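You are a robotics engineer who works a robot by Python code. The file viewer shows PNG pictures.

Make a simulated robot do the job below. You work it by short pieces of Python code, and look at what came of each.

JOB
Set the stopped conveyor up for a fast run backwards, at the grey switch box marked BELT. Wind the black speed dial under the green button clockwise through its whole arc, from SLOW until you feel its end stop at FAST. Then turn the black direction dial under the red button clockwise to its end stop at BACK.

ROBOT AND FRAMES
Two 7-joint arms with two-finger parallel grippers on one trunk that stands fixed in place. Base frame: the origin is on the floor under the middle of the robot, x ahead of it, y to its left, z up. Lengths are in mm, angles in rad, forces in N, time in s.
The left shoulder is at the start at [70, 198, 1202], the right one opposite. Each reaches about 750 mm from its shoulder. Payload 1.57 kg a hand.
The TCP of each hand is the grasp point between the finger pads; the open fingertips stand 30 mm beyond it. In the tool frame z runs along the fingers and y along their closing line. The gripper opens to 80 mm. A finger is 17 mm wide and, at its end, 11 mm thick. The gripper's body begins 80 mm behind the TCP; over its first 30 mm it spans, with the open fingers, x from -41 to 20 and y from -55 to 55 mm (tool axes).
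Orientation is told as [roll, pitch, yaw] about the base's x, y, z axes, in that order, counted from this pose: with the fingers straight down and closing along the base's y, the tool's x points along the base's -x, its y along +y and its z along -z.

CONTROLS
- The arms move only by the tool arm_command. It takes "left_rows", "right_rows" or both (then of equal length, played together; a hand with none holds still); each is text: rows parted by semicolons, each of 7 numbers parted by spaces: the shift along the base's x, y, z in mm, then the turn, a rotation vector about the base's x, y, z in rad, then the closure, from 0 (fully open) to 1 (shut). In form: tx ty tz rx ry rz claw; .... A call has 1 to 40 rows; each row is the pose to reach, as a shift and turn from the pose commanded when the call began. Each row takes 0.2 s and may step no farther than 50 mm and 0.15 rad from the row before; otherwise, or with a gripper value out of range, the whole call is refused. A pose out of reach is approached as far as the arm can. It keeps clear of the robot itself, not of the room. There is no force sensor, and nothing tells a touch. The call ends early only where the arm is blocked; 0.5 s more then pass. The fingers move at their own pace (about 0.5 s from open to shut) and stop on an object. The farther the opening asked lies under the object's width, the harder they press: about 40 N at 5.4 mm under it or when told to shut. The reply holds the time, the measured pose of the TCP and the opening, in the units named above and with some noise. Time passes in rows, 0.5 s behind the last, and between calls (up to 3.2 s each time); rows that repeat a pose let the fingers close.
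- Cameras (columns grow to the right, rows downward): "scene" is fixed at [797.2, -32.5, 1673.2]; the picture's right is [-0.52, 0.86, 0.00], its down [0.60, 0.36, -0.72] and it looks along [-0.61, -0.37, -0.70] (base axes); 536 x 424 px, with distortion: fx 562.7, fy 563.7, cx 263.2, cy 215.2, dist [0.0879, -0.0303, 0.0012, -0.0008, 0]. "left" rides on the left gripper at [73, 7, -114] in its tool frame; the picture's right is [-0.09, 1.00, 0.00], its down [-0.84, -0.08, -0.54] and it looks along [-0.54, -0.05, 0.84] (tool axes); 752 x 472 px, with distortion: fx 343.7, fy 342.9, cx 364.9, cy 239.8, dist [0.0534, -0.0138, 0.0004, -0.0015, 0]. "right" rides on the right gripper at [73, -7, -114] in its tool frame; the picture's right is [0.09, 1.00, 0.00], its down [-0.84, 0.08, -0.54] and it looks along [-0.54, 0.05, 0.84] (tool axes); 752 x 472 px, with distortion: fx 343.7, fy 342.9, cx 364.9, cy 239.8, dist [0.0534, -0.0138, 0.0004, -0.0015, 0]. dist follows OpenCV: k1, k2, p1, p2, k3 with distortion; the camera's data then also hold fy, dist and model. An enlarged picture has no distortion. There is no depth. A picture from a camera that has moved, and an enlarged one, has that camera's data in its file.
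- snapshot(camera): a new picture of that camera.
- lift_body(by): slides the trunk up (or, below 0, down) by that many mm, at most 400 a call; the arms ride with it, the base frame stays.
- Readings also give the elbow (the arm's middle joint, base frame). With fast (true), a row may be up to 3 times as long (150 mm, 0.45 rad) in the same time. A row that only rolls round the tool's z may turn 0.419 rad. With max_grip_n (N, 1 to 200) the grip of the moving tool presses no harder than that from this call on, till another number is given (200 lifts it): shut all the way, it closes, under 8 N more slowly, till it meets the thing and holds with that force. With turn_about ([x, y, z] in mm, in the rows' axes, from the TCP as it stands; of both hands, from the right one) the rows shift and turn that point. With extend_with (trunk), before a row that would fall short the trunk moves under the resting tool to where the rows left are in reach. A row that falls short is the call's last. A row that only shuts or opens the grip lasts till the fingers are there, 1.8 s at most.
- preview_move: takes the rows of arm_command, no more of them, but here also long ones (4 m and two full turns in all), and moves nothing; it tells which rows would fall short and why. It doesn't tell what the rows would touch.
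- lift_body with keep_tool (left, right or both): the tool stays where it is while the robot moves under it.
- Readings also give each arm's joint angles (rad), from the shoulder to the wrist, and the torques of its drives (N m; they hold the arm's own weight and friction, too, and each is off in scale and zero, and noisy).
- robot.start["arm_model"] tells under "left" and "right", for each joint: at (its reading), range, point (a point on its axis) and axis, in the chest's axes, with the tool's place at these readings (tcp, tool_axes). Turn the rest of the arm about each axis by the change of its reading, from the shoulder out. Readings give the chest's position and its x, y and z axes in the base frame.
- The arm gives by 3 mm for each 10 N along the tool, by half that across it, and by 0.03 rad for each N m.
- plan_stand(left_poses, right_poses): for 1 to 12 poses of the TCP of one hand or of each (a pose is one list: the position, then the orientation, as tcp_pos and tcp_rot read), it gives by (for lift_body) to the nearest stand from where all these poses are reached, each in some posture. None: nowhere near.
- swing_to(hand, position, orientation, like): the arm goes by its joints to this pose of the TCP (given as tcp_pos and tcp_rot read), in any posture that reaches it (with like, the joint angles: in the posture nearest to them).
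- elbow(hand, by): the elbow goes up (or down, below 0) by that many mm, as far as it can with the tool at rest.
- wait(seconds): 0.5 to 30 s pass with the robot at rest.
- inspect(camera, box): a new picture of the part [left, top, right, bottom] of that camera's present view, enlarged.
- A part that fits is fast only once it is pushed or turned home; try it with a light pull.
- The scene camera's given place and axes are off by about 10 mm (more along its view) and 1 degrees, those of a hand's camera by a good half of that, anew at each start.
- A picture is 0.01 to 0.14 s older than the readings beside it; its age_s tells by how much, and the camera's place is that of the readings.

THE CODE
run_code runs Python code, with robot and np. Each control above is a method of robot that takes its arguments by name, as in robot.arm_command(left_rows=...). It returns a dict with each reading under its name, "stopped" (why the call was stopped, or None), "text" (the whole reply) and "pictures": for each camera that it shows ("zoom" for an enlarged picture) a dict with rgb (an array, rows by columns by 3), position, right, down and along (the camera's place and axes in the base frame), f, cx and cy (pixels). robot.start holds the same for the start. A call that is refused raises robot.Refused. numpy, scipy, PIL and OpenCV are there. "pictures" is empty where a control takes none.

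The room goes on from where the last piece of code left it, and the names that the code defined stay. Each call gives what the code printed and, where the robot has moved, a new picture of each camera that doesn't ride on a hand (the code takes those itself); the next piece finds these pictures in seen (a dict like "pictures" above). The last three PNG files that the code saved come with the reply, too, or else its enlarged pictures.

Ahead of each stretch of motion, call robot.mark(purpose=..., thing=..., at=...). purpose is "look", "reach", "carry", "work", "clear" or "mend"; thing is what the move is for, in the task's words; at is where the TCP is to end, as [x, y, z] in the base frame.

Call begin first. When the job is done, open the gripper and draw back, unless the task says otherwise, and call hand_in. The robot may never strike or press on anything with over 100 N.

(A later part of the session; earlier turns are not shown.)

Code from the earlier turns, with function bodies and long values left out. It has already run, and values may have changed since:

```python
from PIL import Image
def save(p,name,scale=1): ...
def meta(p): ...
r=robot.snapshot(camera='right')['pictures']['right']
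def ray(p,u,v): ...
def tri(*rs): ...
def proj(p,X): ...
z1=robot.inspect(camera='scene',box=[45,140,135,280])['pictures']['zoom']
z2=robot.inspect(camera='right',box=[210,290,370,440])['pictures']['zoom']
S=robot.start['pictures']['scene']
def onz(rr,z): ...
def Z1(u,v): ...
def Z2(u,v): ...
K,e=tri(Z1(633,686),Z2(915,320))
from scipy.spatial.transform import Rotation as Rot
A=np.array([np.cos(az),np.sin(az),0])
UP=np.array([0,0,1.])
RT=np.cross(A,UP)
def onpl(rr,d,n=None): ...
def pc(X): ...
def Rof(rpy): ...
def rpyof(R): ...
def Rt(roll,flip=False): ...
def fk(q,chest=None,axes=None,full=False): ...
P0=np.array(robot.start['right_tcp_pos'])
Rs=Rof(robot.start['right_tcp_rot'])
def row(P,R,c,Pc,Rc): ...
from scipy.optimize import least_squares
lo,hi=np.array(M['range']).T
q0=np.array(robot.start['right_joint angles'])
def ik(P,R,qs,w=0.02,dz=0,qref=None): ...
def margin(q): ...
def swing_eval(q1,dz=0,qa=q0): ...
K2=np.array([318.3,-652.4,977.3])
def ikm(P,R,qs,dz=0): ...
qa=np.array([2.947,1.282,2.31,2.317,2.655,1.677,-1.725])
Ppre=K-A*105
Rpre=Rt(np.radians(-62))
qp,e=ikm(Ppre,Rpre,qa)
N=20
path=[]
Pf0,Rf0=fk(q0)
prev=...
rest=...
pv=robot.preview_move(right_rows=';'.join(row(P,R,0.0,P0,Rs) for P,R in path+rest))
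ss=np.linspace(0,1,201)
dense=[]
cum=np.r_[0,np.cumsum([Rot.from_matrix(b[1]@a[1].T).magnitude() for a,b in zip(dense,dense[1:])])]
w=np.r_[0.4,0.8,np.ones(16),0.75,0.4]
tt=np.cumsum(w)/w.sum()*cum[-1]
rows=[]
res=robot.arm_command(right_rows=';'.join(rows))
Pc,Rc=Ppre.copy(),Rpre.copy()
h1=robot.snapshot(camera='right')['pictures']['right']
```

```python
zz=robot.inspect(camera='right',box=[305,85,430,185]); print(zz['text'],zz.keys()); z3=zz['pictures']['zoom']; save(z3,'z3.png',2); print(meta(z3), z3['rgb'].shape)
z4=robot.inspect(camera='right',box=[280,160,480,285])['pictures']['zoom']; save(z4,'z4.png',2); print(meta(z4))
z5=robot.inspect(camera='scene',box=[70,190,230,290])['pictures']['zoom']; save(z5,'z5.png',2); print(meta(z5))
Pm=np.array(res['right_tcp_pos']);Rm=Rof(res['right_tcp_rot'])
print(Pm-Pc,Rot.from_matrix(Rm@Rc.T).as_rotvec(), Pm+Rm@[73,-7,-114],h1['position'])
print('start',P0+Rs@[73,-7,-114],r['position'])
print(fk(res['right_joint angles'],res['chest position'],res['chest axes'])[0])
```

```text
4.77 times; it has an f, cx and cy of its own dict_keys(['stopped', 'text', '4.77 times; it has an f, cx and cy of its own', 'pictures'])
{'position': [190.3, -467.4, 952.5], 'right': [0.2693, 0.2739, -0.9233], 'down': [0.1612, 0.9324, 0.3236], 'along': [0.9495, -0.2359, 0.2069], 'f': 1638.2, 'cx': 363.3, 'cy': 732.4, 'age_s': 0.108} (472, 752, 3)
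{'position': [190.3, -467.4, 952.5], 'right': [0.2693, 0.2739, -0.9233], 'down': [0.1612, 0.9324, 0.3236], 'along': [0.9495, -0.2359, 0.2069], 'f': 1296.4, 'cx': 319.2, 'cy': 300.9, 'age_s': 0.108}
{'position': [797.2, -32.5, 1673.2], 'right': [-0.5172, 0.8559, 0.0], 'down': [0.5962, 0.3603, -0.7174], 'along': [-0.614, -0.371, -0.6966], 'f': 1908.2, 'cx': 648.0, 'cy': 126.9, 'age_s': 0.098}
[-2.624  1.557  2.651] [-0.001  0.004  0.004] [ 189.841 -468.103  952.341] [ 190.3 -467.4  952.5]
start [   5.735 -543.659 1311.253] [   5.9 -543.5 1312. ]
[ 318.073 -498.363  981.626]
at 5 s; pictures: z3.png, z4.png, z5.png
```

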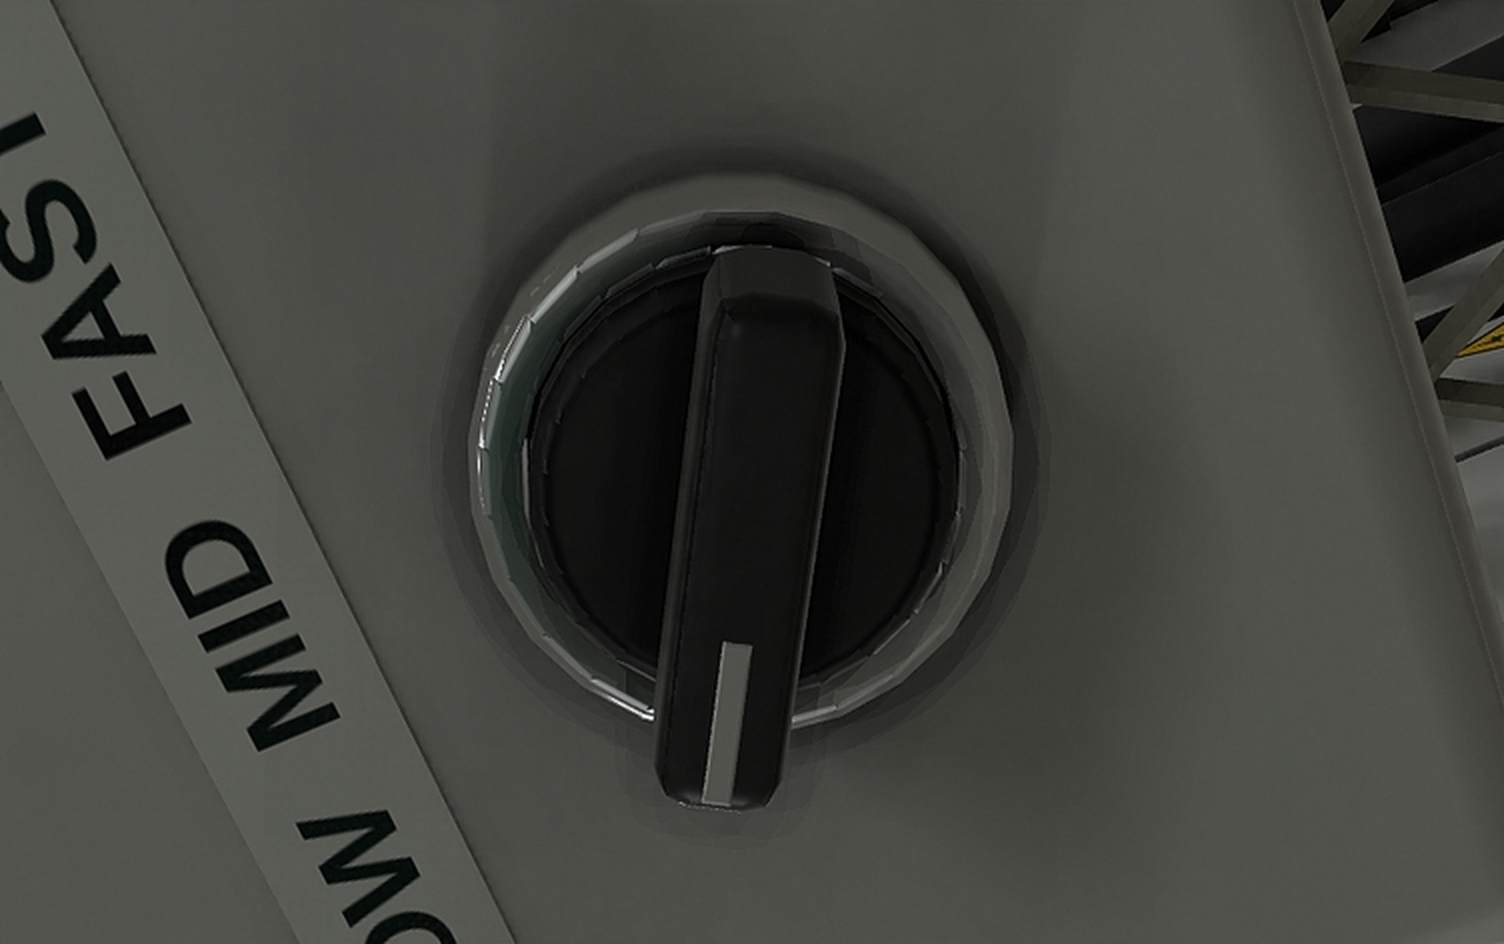

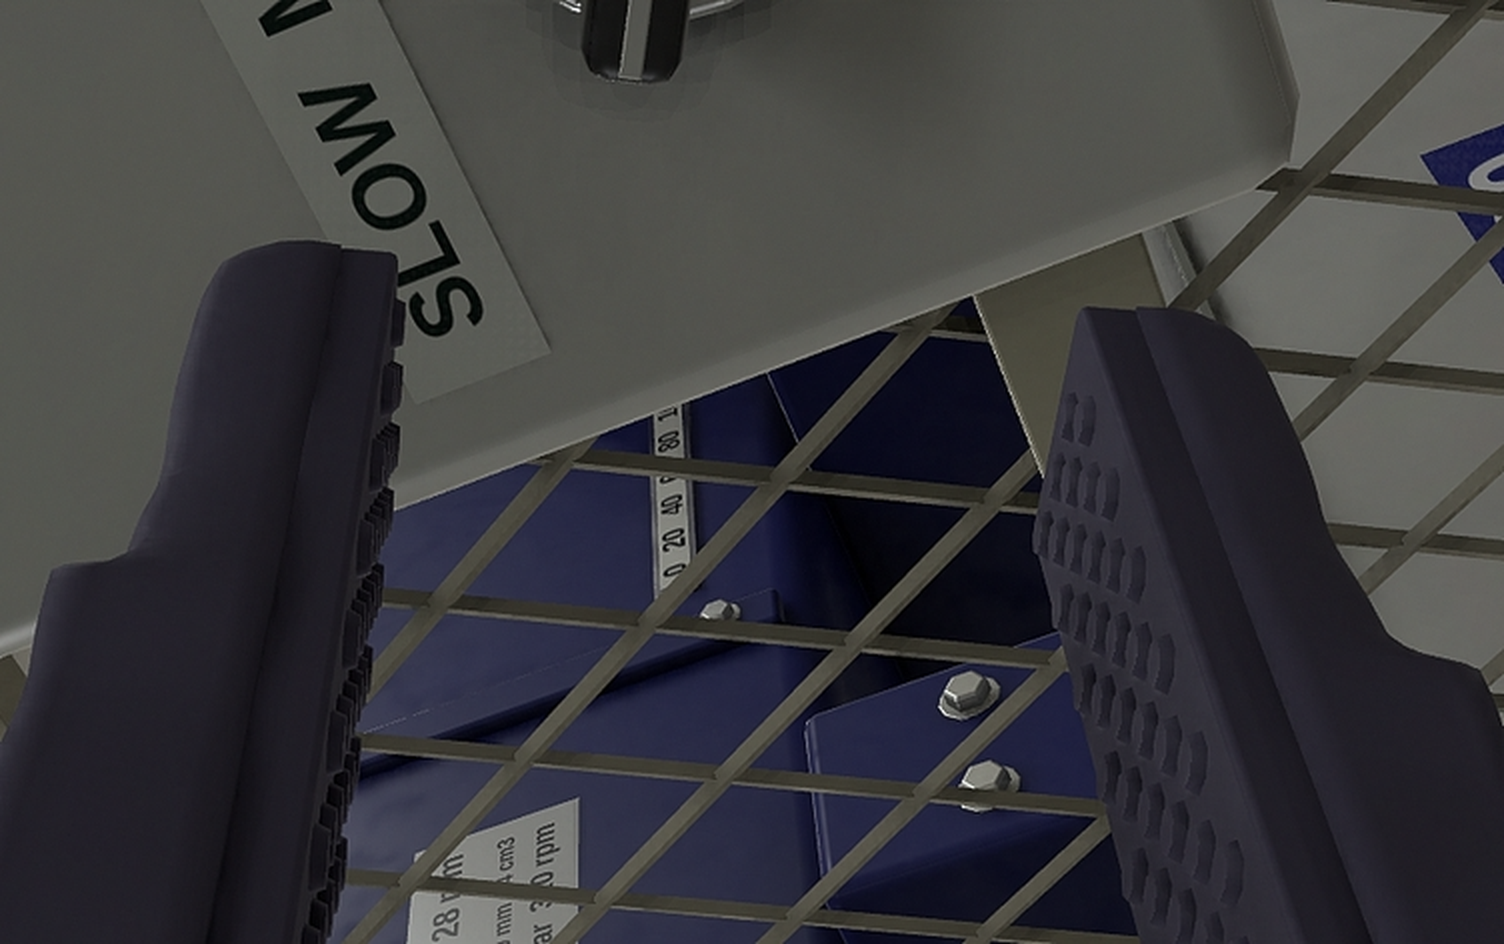

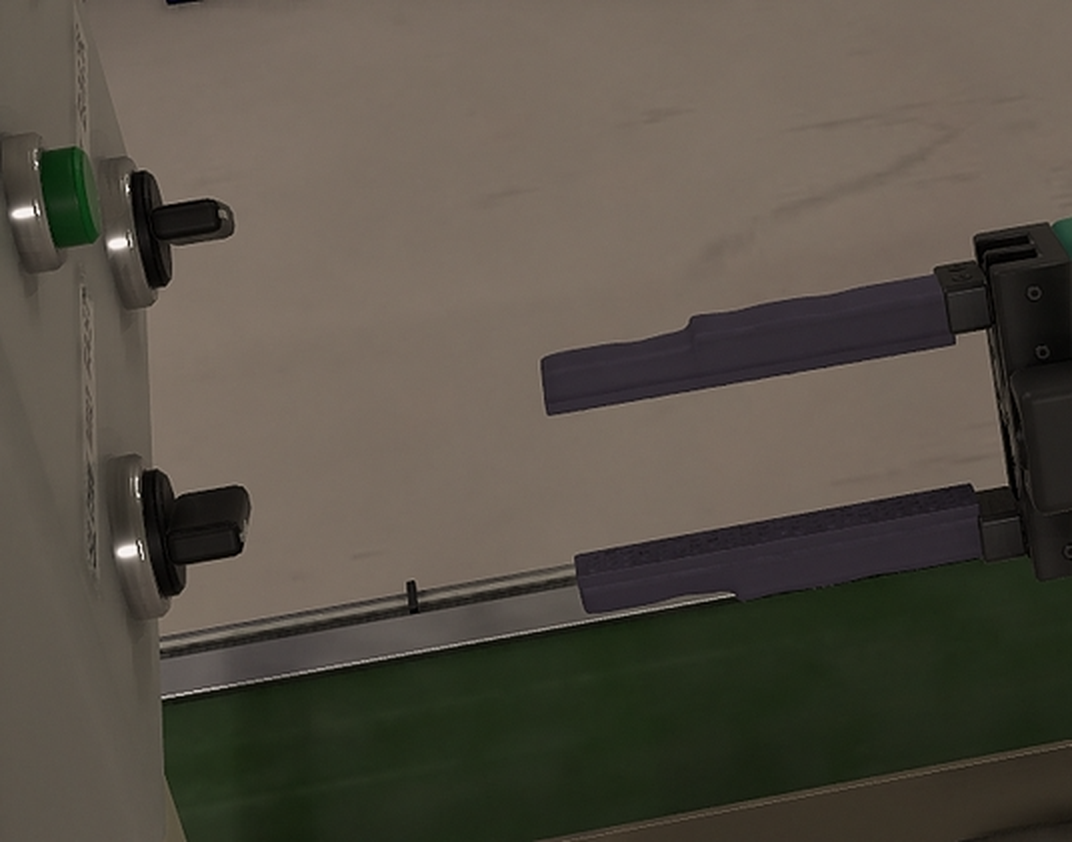

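```python
z6=robot.inspect(camera='right',box=[150,0,400,156])['pictures']['zoom']; save(z6,'z6.png',2)
z7=robot.inspect(camera='right',box=[120,130,360,280])['pictures']['zoom']; save(z7,'z7.png',2)
z8=robot.inspect(camera='right',box=[0,0,240,150])['pictures']['zoom']; save(z8,'z8.png',2)
for X in ([8.5,-20,30],[8.5,20,30],[-8.5,-20,30],[-8.5,20,30]):
    print(X,2*proj(z4,Pm+Rm@np.array(X,float)),2*proj(z5,Pm+Rm@np.array(X,float)))
```

```text
[8.5, -20, 30] [320.759 168.063] [546.594 363.997]
[8.5, 20, 30] [983.276 223.85 ] [574.039 513.8  ]
[-8.5, -20, 30] [314.188 417.142] [548.705 384.238]
[-8.5, 20, 30] [940.138 466.886] [576.59 536.33]
at 5 s; pictures: z6.png, z7.png, z8.png
```

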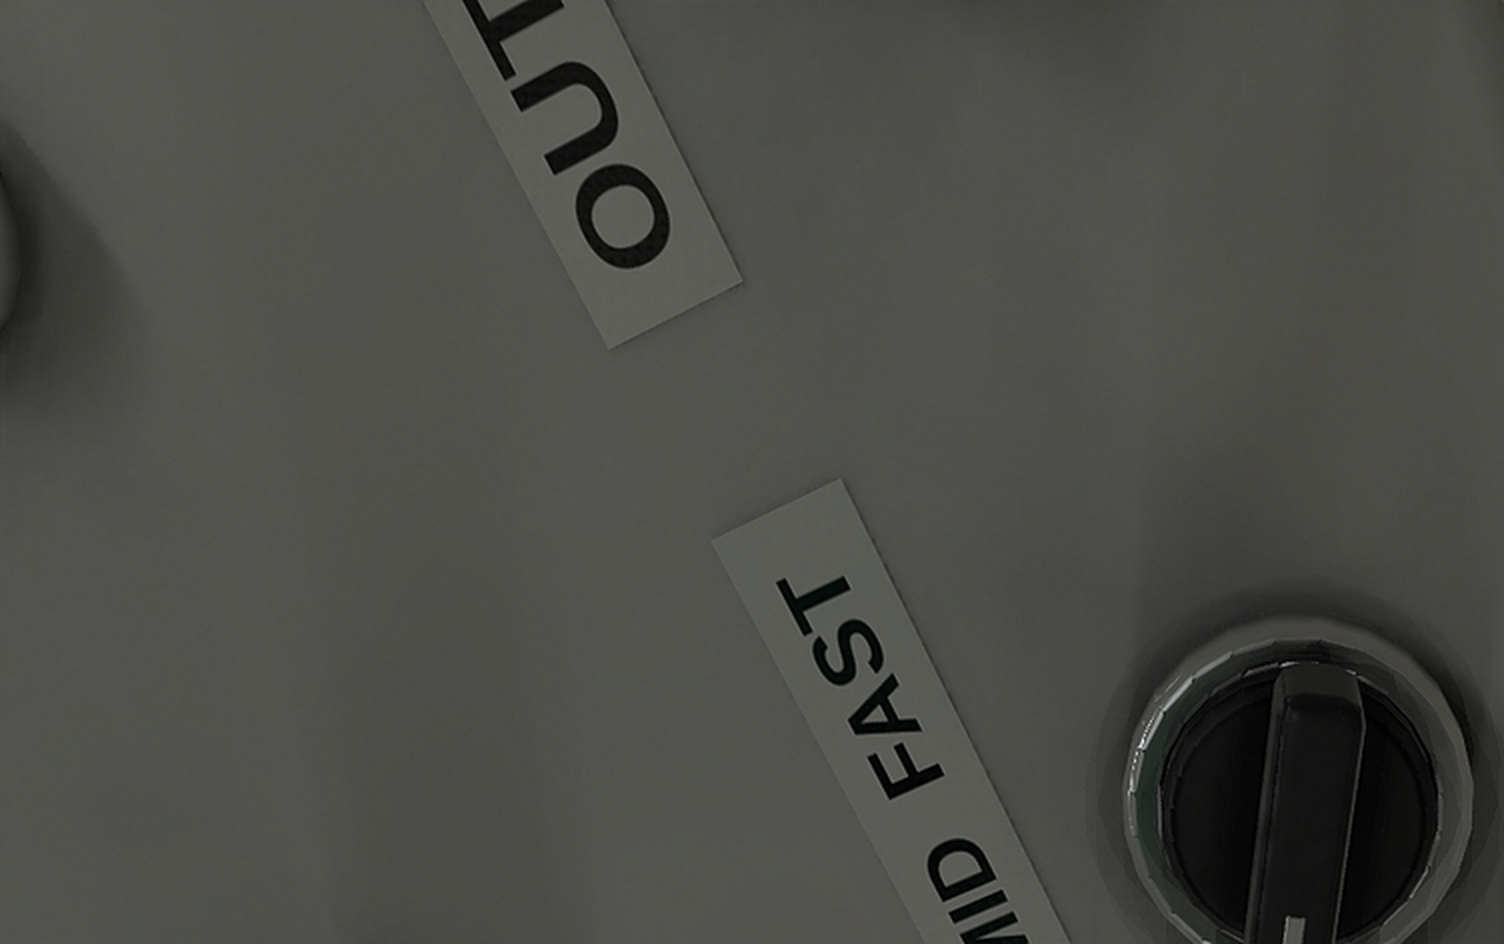

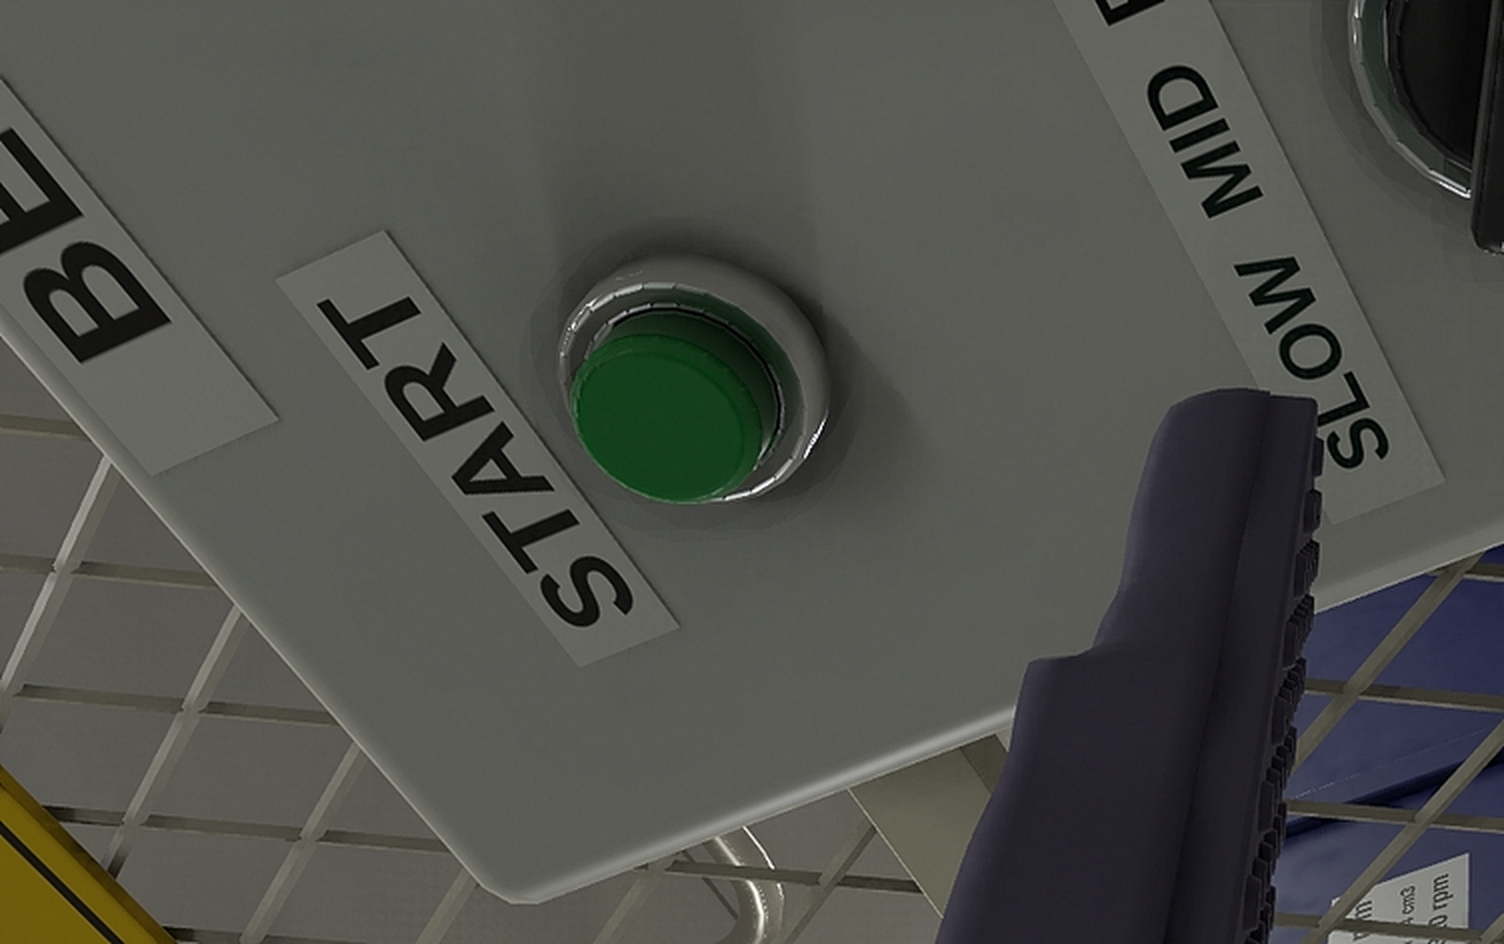

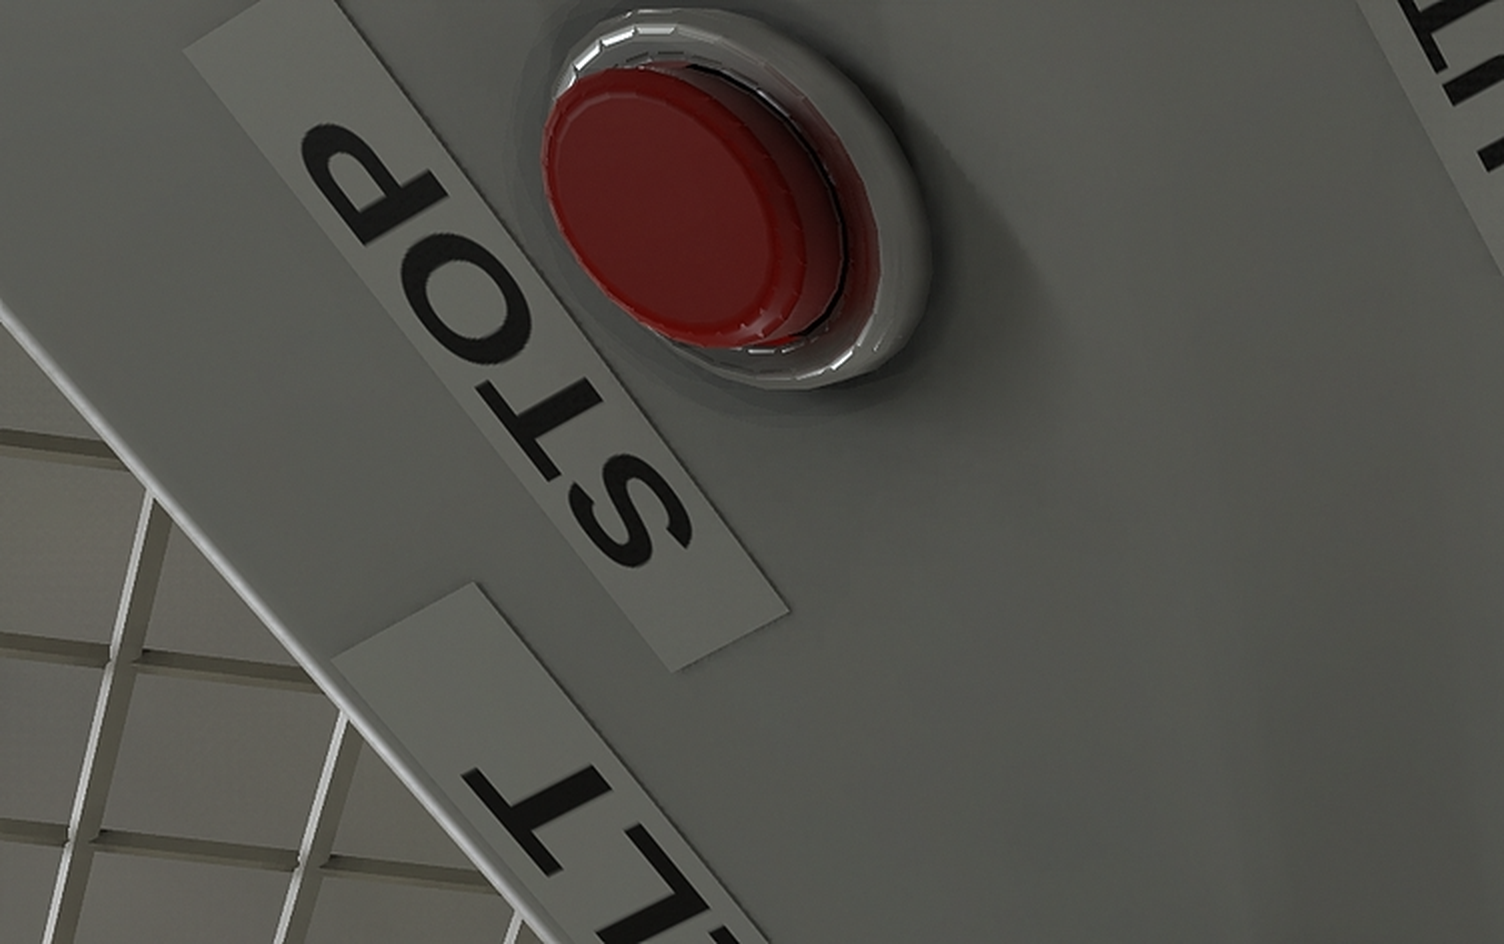

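```python
z9=robot.inspect(camera='right',box=[200,300,600,472])['pictures']['zoom']; save(z9,'z9.png',2); print(meta(z9))
im=Image.fromarray(r['rgb'].astype('uint8')).crop((230,170,550,290)).resize((1600,600),Image.BICUBIC); im.save('rc.png')
z10=robot.inspect(camera='scene',box=[75,215,200,285])['pictures']['zoom']; 
def bright(p,name,scale=2,g=0.6):
    a=(255*(np.asarray(p['rgb'])/255.)**g).astype('uint8'); Image.fromarray(a).resize((int(a.shape[1]*scale),int(a.shape[0]*scale)),Image.LANCZOS).save(name)
bright(z10,'z10.png',3); print(meta(z10),z10['rgb'].shape)
```

```text
{'position': [190.3, -467.4, 952.5], 'right': [0.2693, 0.2739, -0.9233], 'down': [0.1612, 0.9324, 0.3236], 'along': [0.9495, -0.2359, 0.2069], 'f': 657.6, 'cx': 310.7, 'cy': 19.7, 'age_s': 0.108}
{'position': [797.2, -32.5, 1673.2], 'right': [-0.5172, 0.8559, 0.0], 'down': [0.5962, 0.3603, -0.7174], 'along': [-0.614, -0.371, -0.6966], 'f': 2446.5, 'cx': 809.9, 'cy': 60.0, 'age_s': 0.098} (421, 536, 3)
at 5 s; pictures: z9.png, rc.png, z10.png
```

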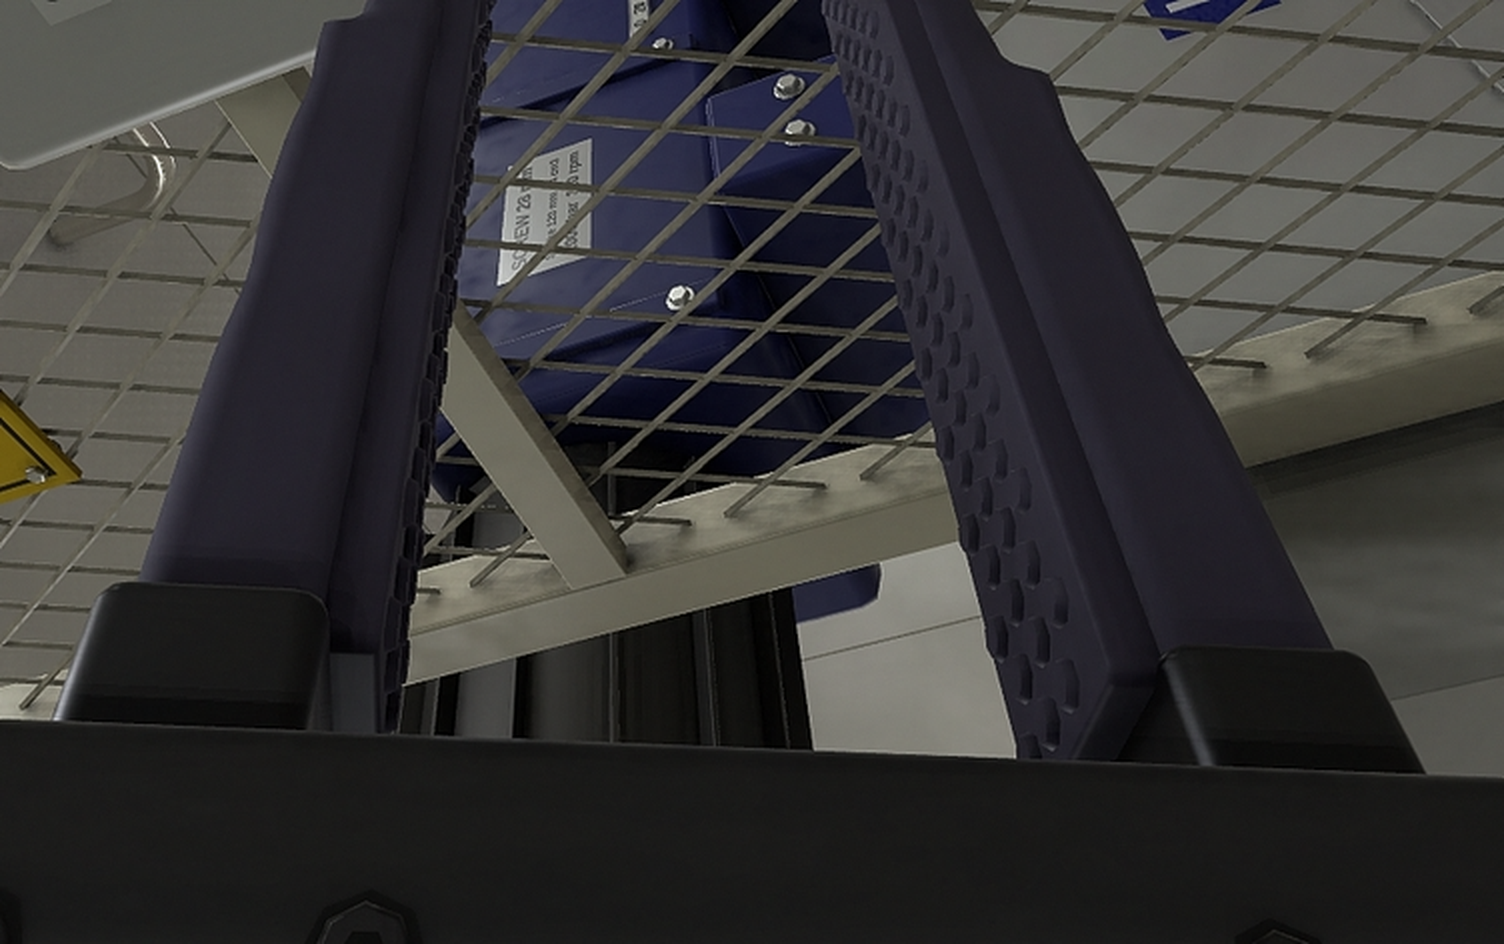

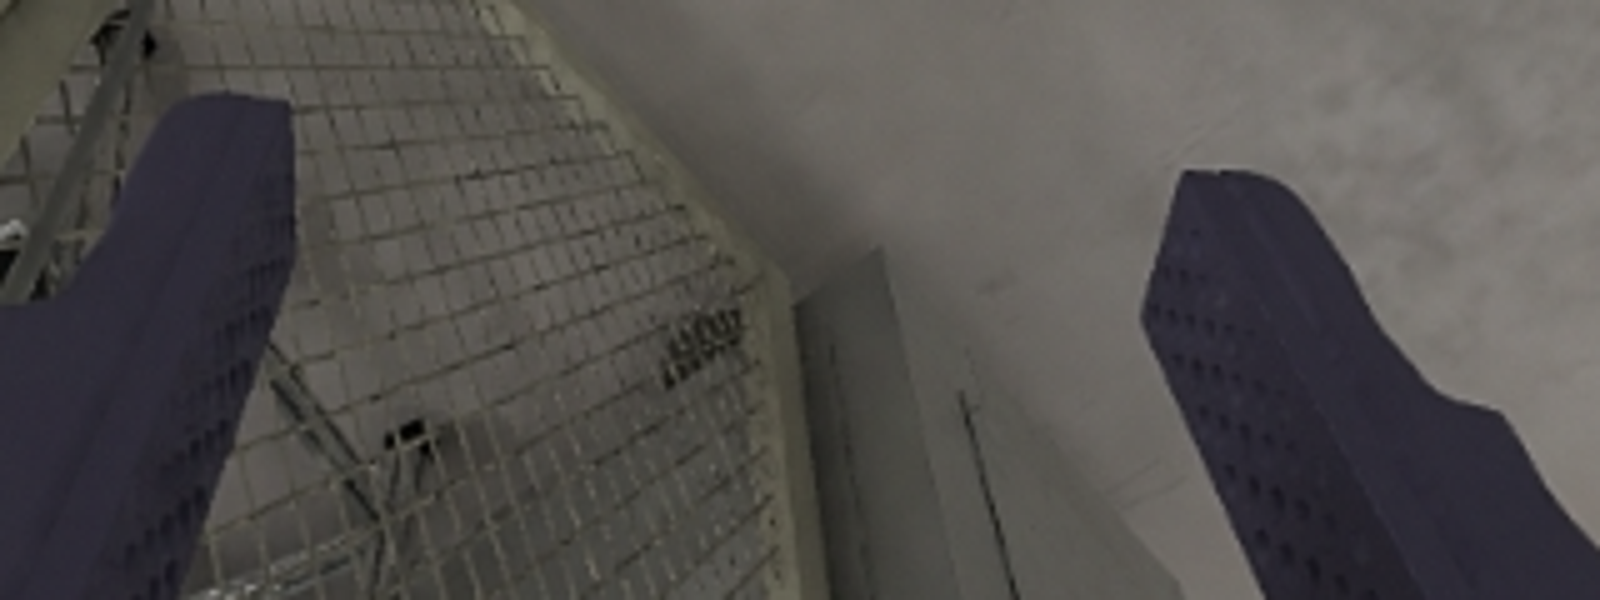

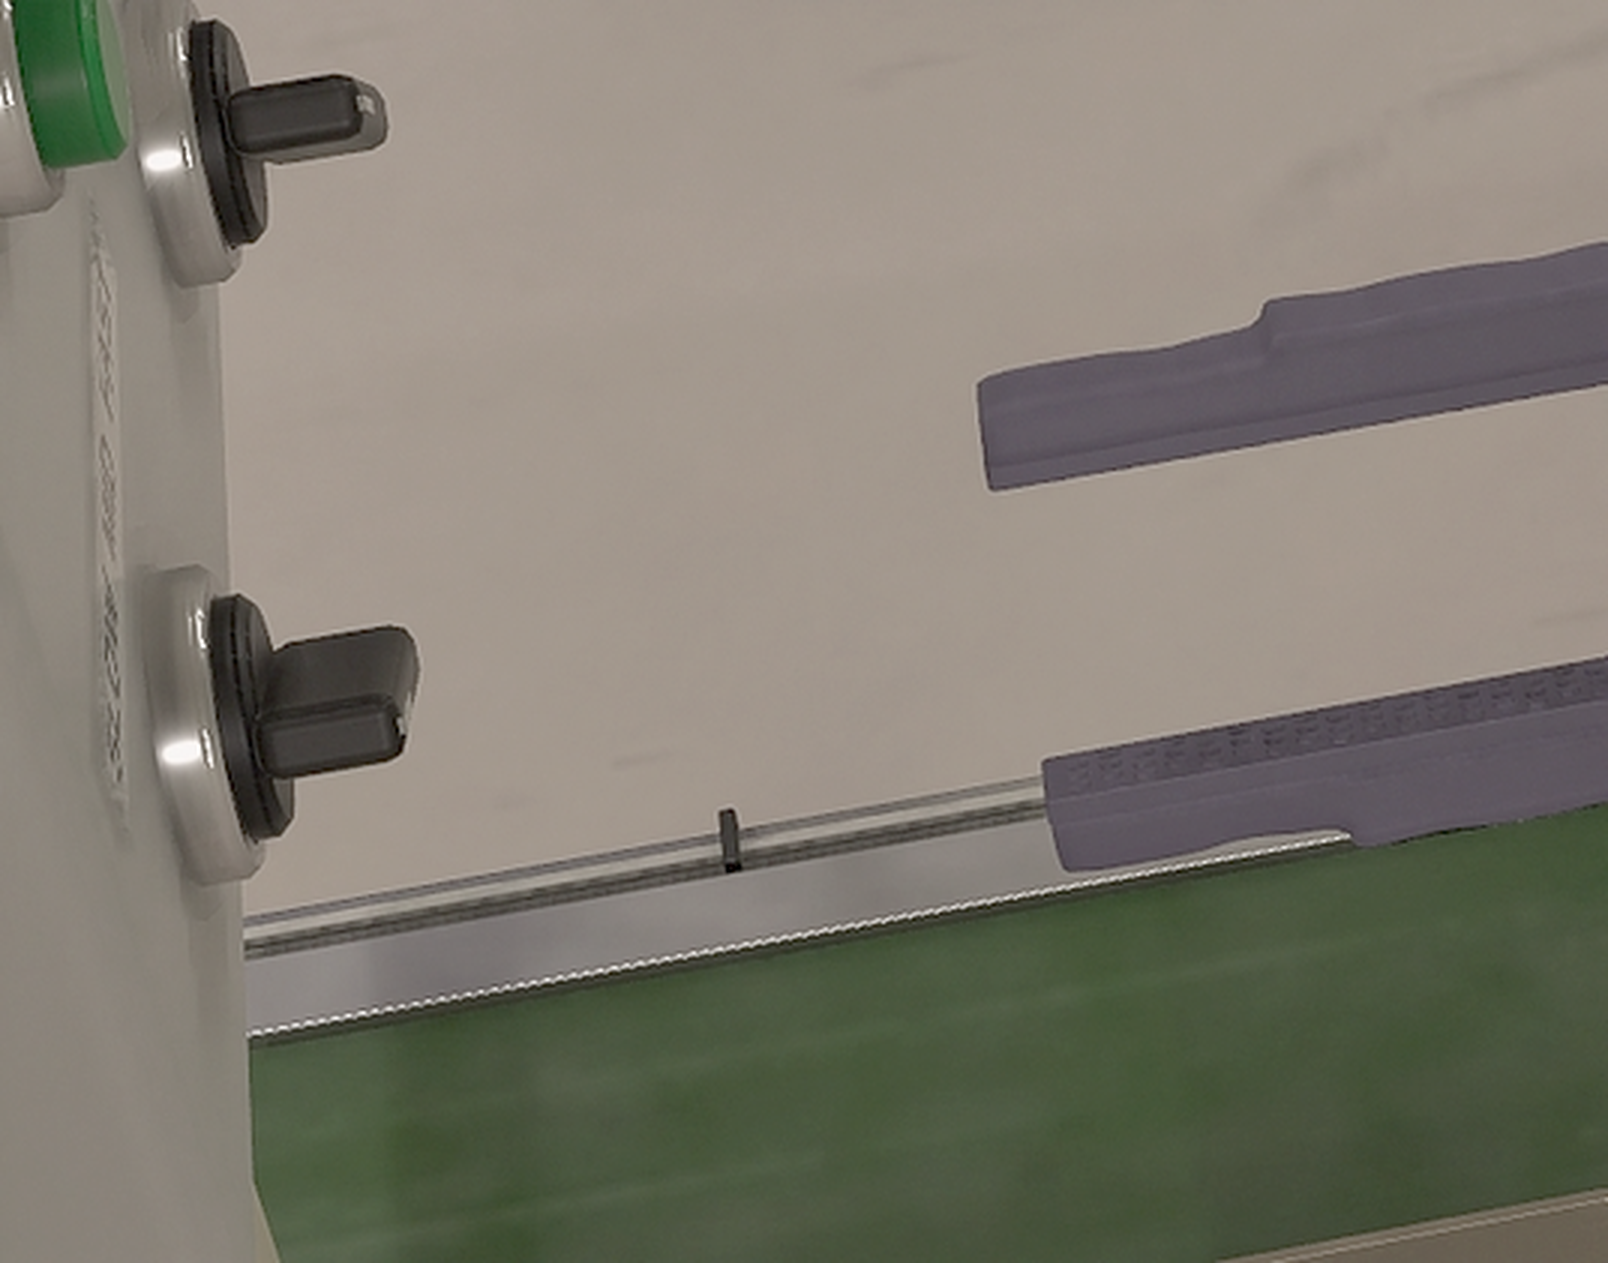

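```python
def camdir(p,u,v,s):
    o,d=ray(p,(u+.5)/s-.5,(v+.5)/s-.5); Rc_=np.column_stack([p['right'],p['down'],p['along']]); c=np.linalg.solve(Rc_,d); return c[:2]/c[2]
# nominal mount of right camera in the tool frame
def ortho(Mx): U,_,Vt=np.linalg.svd(Mx); return U@Vt
def camR(p): return ortho(np.column_stack([p['right'],p['down'],p['along']]))
Rmount=ortho(Rs.T@camR(r)+Rm.T@camR(h1)); tmount=np.array([73,-7,-114.]); print(Rmount.T)
views={'S':('S',S),'v0':('H',r),'v1':('H',h1)}
def toolpose(p): Rt_=camR(p)@Rmount.T; return np.array(p['position'])-Rt_@tmount,Rt_
par={ # name:(init,sigma)
 'az':(-45,5),'D':(715,30),'l1l':(77,50),'l1r':(180,50),'lt':(1025,50),'lb':(1010,50),'l2l':(200,50),
 'sl':(85,50),'sr':(170,50),'st':(1125,50),'sb':(1110,50),'pl':(195,50),'u2':(237,50),'vg':(1085,50),'hg':(15,10),
 'vd':(977,30),'th1':(-62,20),'th2':(-45,40),'ri':(6,10),'ro':(16,10),'hk':(28,10),'fy':(0.8,0.7),'fw':(8.3,0.4),'fz':(30,0.5),
 'bx':(9,3),'bz':(-68,10),'by':(0.8,0.5),'stx':(5,5),'sty':(15,5),'stz':(-3,10)}
for k in 'xyz':
    par['Ht'+k]=(0,4);par['Hr'+k]=(0,0.009);par['St'+k]=(0,9);par['Sr'+k]=(0,0.014)
def addview(n):
    for k in 'xyz': par[n+'t'+k]=(0,0.4);par[n+'r'+k]=(0,0.002)
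addview('v0');addview('v1')
def vec(x,n): return np.array([x[n+k] for k in 'xyz'])
def axes(x):
    a=np.radians(x['az']);A_=np.array([np.cos(a),np.sin(a),0]);return A_,np.cross(A_,UP)
def PP(x,u,v,h=0.2):
    A_,RT_=axes(x); O=A*x['D']+RT*130
    return O+RT_*(u-130)+UP*v-A_*h
def u1(x): return (x['l1l']+x['l1r'])/2
def DP(x,i,rad,h,th=None):
    th=np.radians(x['th%d'%i] if th is None else th); u=u1(x) if i==1 else x['u2']
    return PP(x,u+rad*np.sin(th),x['vd']+rad*np.cos(th),h)
def TP(x,n):
    P,R=toolpose(views[n][1]); return P+vec(x,n+'t'),Rot.from_rotvec(vec(x,n+'r')).as_matrix()@R
def cam(x,n):
    kind,p=views[n]
    if kind=='S': return np.array(p['position'])+vec(x,'St'),camR(p)@Rot.from_rotvec(vec(x,'Sr')).as_matrix()
    P,R=TP(x,n); return P+R@(tmount+vec(x,'Ht')),R@Rmount@Rot.from_rotvec(vec(x,'Hr')).as_matrix()
def FT(n,f): 
    def g(x):
        P,R=TP(x,n); return P+R@np.array(f(x))
    return g
obs=[]
def O(view,p,s,u,v,fn,sig=2.0): obs.append((view,camdir(p,u,v,s),fn,sig/(p['f']*s),(view,u,v)))
L=lambda a,b:(lambda x:PP(x,x[a],x[b]))
O('v0',z2,2,961,666,L('l1l','lt'),3);O('v0',z2,2,966,600,L('l1l','lb'),3);O('v0',z2,2,612,442,L('l1r','lt'),3);O('v0',z2,2,628,377,L('l1r','lb'),3)
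O('v0',z2,2,532,390,L('l2l','lt'),3);O('v0',z2,2,551,326,L('l2l','lb'),3)
O('v1',z4,2,415,403,L('l1l','lt'));O('v1',z4,2,551,352,L('l1l','lb'));O('v1',z6,2,711,541,L('l1r','lt'));O('v1',z6,2,841,478,L('l1r','lb'))
O('v1',z6,2,610,349,L('l2l','lt'));O('v1',z6,2,743,282,L('l2l','lb'))
O('v1',z7,2,582,667,L('sl','st'));O('v1',z7,2,680,627,L('sl','sb'));O('v1',z7,2,275,279,L('sr','st'));O('v1',z7,2,385,230,L('sr','sb'))
O('v1',z8,2,675,672,L('pl','st'));O('v1',z8,2,790,611,L('pl','sb'))
gf=lambda x:PP(x,u1(x),x['vg'],x['hg']); rf=lambda x:PP(x,x['u2'],x['vg'],x['hg'])
O('v1',z7,2,661,424,gf,4);O('v0',z2,2,797,811,gf,5);O('S',z1,2,494,400,gf,3)
O('v1',z8,2,662,213,rf,5);O('S',z1,2,489,131,rf,3)
O('v1',z3,2,717,802,lambda x:DP(x,1,x['ro'],x['hk']));O('v1',z3,2,737,644,lambda x:DP(x,1,x['ri'],x['hk']))
O('v0',z2,2,956,377,lambda x:DP(x,1,x['ro'],x['hk']),3);O('v0',z2,2,931,335,lambda x:DP(x,1,x['ri'],x['hk']),3)
O('S',z10,3,403,725,lambda x:DP(x,1,x['ro'],x['hk']),4);O('S',z10,3,412,700,lambda x:DP(x,1,x['ri'],x['hk']),5)
O('S',z10,3,361,103,lambda x:DP(x,2,x['ro'],x['hk']),4);O('S',z10,3,372,106,lambda x:DP(x,2,x['ri'],x['hk']),5)
O('S',z10,3,115,806,L('l1l','lt'),15)
def tip(sx,sy,w): return lambda x:[sx*x['fw'],sy*(w/2+x['fy']),x['fz']]
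O('v1',z4,2,397,253,FT('v1',tip(1,-1,40)),3);O('v1',z4,2,1084,306,FT('v1',tip(1,1,40)),3);O('v1',z4,2,1033,545,FT('v1',tip(-1,1,40)),8)
for (u,v,sx,sy) in ((290,101,1,-1),(1182,170,1,1),(1141,319,-1,1),(295,260,-1,-1)):
    O('v0',r,5,u+230*5,v+170*5,FT('v0',tip(sx,sy,79.8)),4 if sx>0 else 7)
O('S',z10,3,990,491,FT('v1',tip(1,-1,40)),4);O('S',z10,3,1042,760,FT('v1',tip(-1,1,40)),4);O('S',z10,3,1046,800,FT('v1',tip(1,1,40)),6)
O('v1',z9,2,380,655,FT('v1',lambda x:[x['bx'],-20-x['by'],x['bz']]),5);O('v1',z9,2,1112,684,FT('v1',lambda x:[x['bx'],20+x['by'],x['bz']]),5)
O('v1',z4,2,50,571,FT('v1',lambda x:[x['stx'],-20-x['sty'],x['stz']]),4);O('v1',z4,2,1481,671,FT('v1',lambda x:[x['stx'],20+x['sty'],x['stz']]),4)
O('v0',r,5,1502+1150,412+850,FT('v0',lambda x:[x['stx'],39.9+x['sty'],x['stz']]),5)
def solve(verbose=True):
    names=list(par); x0=np.array([par[n][0] for n in names],float); sg=np.array([par[n][1] for n in names],float)
    def f(z):
        x=dict(zip(names,x0+z*sg)); cs={n:cam(x,n) for n in views}; out=[]
        for view,m,fn,sig,_ in obs:
            o,R=cs[view]; c=R.T@(fn(x)-o); out+=list((c[:2]/c[2]-m)/sig)
        return np.r_[out,z]
    s=least_squares(f,np.zeros(len(names)),loss='soft_l1',f_scale=2)
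    x=dict(zip(names,x0+s.x*sg)); C=np.linalg.inv(s.jac.T@s.jac); sd=dict(zip(names,np.sqrt(np.diag(C))*sg))
    if verbose:
        print(', '.join('%s %.3f±%.3f'%(n,x[n],sd[n]) for n in names if n[0]!='v' or n in('vg','vd')))
        print('big',[(o[4],e.round(1).tolist()) for o,e in zip(obs,s.fun[:2*len(obs)].reshape(-1,2)) if np.abs(e).max()>2])
    def cov(fn):
        J=np.array([(fn(dict(zip(names,x0+(s.x+1e-4*np.eye(len(names))[i])*sg)))-fn(x))/1e-4 for i in range(len(names))]).T
        return np.sqrt(np.diag(J@C@J.T))
    return x,cov
X,cov=solve()
def intool(x,n,Pt): P,R=TP(x,n); return R.T@(Pt-P)
print('knob1',DP(X,1,0,X['hk']),'in tool',intool(X,'v1',DP(X,1,0,X['hk'])),cov(lambda x:intool(x,'v1',DP(x,1,0,x['hk']))))
print('knob2',DP(X,2,0,X['hk']))
```

```text
[[ 0.091  0.996 -0.001]
 [-0.836  0.076 -0.543]
 [-0.541  0.051  0.84 ]]
az -44.777±0.232, D 712.630±0.893, l1l 85.417±0.862, l1r 184.757±0.785, lt 1028.425±0.677, lb 1012.574±0.646, l2l 204.717±0.822, sl 105.025±0.936, sr 164.902±0.862, st 1130.015±1.161, sb 1114.281±1.068, pl 214.702±0.939, u2 244.986±1.030, vg 1090.814±0.966, hg 14.667±0.750, vd 980.594±0.630, th1 -60.202±0.958, th2 -43.766±2.943, ri 4.863±0.391, ro 16.205±0.402, hk 28.668±0.534, fy 0.690±0.200, fw 8.234±0.201, fz 29.854±0.470, bx 8.034±1.274, bz -69.053±1.094, by 0.629±0.369, stx 8.265±0.733, sty 14.710±0.420, stz -7.141±1.179, Htx 3.706±0.639, Hrx -0.008±0.003, Stx -8.543±6.027, Srx 0.006±0.006, Hty -6.848±0.394, Hry 0.007±0.002, Sty -5.249±5.967, Sry -0.002±0.006, Htz 3.035±1.109, Hrz 0.006±0.002, Stz -3.302±6.310, Srz -0.007±0.006
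big [(('v0', 797, 811), [-0.0, 4.1]), (('S', 115, 806), [-0.7, -2.8]), (('S', 990, 491), [-0.5, -7.1]), (('S', 1042, 760), [0.6, 11.8]), (('S', 1046, 800), [-0.9, -6.0])]
knob1 [ 388.049 -579.248  980.594] in tool [  6.659  -4.085 105.062] [0.68  0.305 0.803]
knob2 [ 310.642 -657.261  980.594]
at 5 s; pictures: none, as the robot has not moved
```

```python
obs=[o for o in obs if o[4] not in (('S',990,491),('S',1042,760),('S',1046,800),('v0',797,811))]
O('S',z10,3,990,491,FT('v1',tip(-1,-1,40)),4);O('S',z10,3,1042,760,FT('v1',tip(1,1,40)),4);O('S',z10,3,1046,800,FT('v1',tip(-1,1,40)),6)
X,cov=solve()
print('knob1',DP(X,1,0,X['hk']),'in tool',intool(X,'v1',DP(X,1,0,X['hk'])),cov(lambda x:intool(x,'v1',DP(x,1,0,x['hk']))))
print('knob2',DP(X,2,0,X['hk']))
def pix(x,view,p,Pt,s):
    o,R=cam(x,view); c=R.T@(Pt-o); return (np.array([p['cx'],p['cy']])+p['f']*c[:2]/c[2]+.5)*s-.5
from PIL import ImageDraw
def overlay(x,view,p,s,name,i=1,circ=((20,0),(16,9),(15,12))):
    a=(255*(np.asarray(p['rgb'])/255.)**0.6).astype('uint8'); im=Image.fromarray(a).resize((a.shape[1]*s,a.shape[0]*s),Image.LANCZOS); d=ImageDraw.Draw(im)
    for rad,h in circ:
        for t in range(0,360,10):
            u,v=pix(x,view,p,DP(x,i,rad,h,t),s); d.ellipse([u-2,v-2,u+2,v+2],fill=(255,255,0))
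    for rad in (-16,0,16):
        u,v=pix(x,view,p,DP(x,i,rad,x['hk']),s); d.ellipse([u-3,v-3,u+3,v+3],fill=(255,0,0))
    im.save(name)
overlay(X,'v1',z3,2,'o1.png'); overlay(X,'S',z10,3,'o2.png')
```

```text
az -44.947±0.229, D 712.713±0.876, l1l 85.284±0.830, l1r 185.043±0.758, lt 1028.460±0.669, lb 1012.566±0.638, l2l 205.067±0.794, sl 104.941±0.902, sr 165.034±0.826, st 1130.275±1.153, sb 1114.517±1.059, pl 214.947±0.899, u2 245.330±0.993, vg 1091.234±0.983, hg 14.570±0.860, vd 980.549±0.622, th1 -60.264±0.949, th2 -44.833±2.869, ri 4.818±0.389, ro 16.227±0.401, hk 28.472±0.539, fy 0.931±0.186, fw 8.333±0.197, fz 29.973±0.462, bx 8.029±1.262, bz -69.553±1.077, by 0.754±0.363, stx 8.501±0.729, sty 14.854±0.415, stz -7.531±1.168, Htx 4.136±0.633, Hrx -0.007±0.003, Stx -7.173±6.010, Srx 0.004±0.006, Hty -7.037±0.388, Hry 0.007±0.002, Sty -3.490±5.534, Sry -0.002±0.006, Htz 2.223±1.075, Hrz 0.006±0.002, Stz -1.699±6.149, Srz -0.000±0.005
big [(('S', 115, 806), [-0.5, -2.8])]
knob1 [ 388.24  -579.428  980.549] in tool [  6.797  -4.008 105.351] [0.641 0.296 0.787]
knob2 [ 310.413 -657.398  980.549]
at 5 s; pictures: o1.png, o2.png
```

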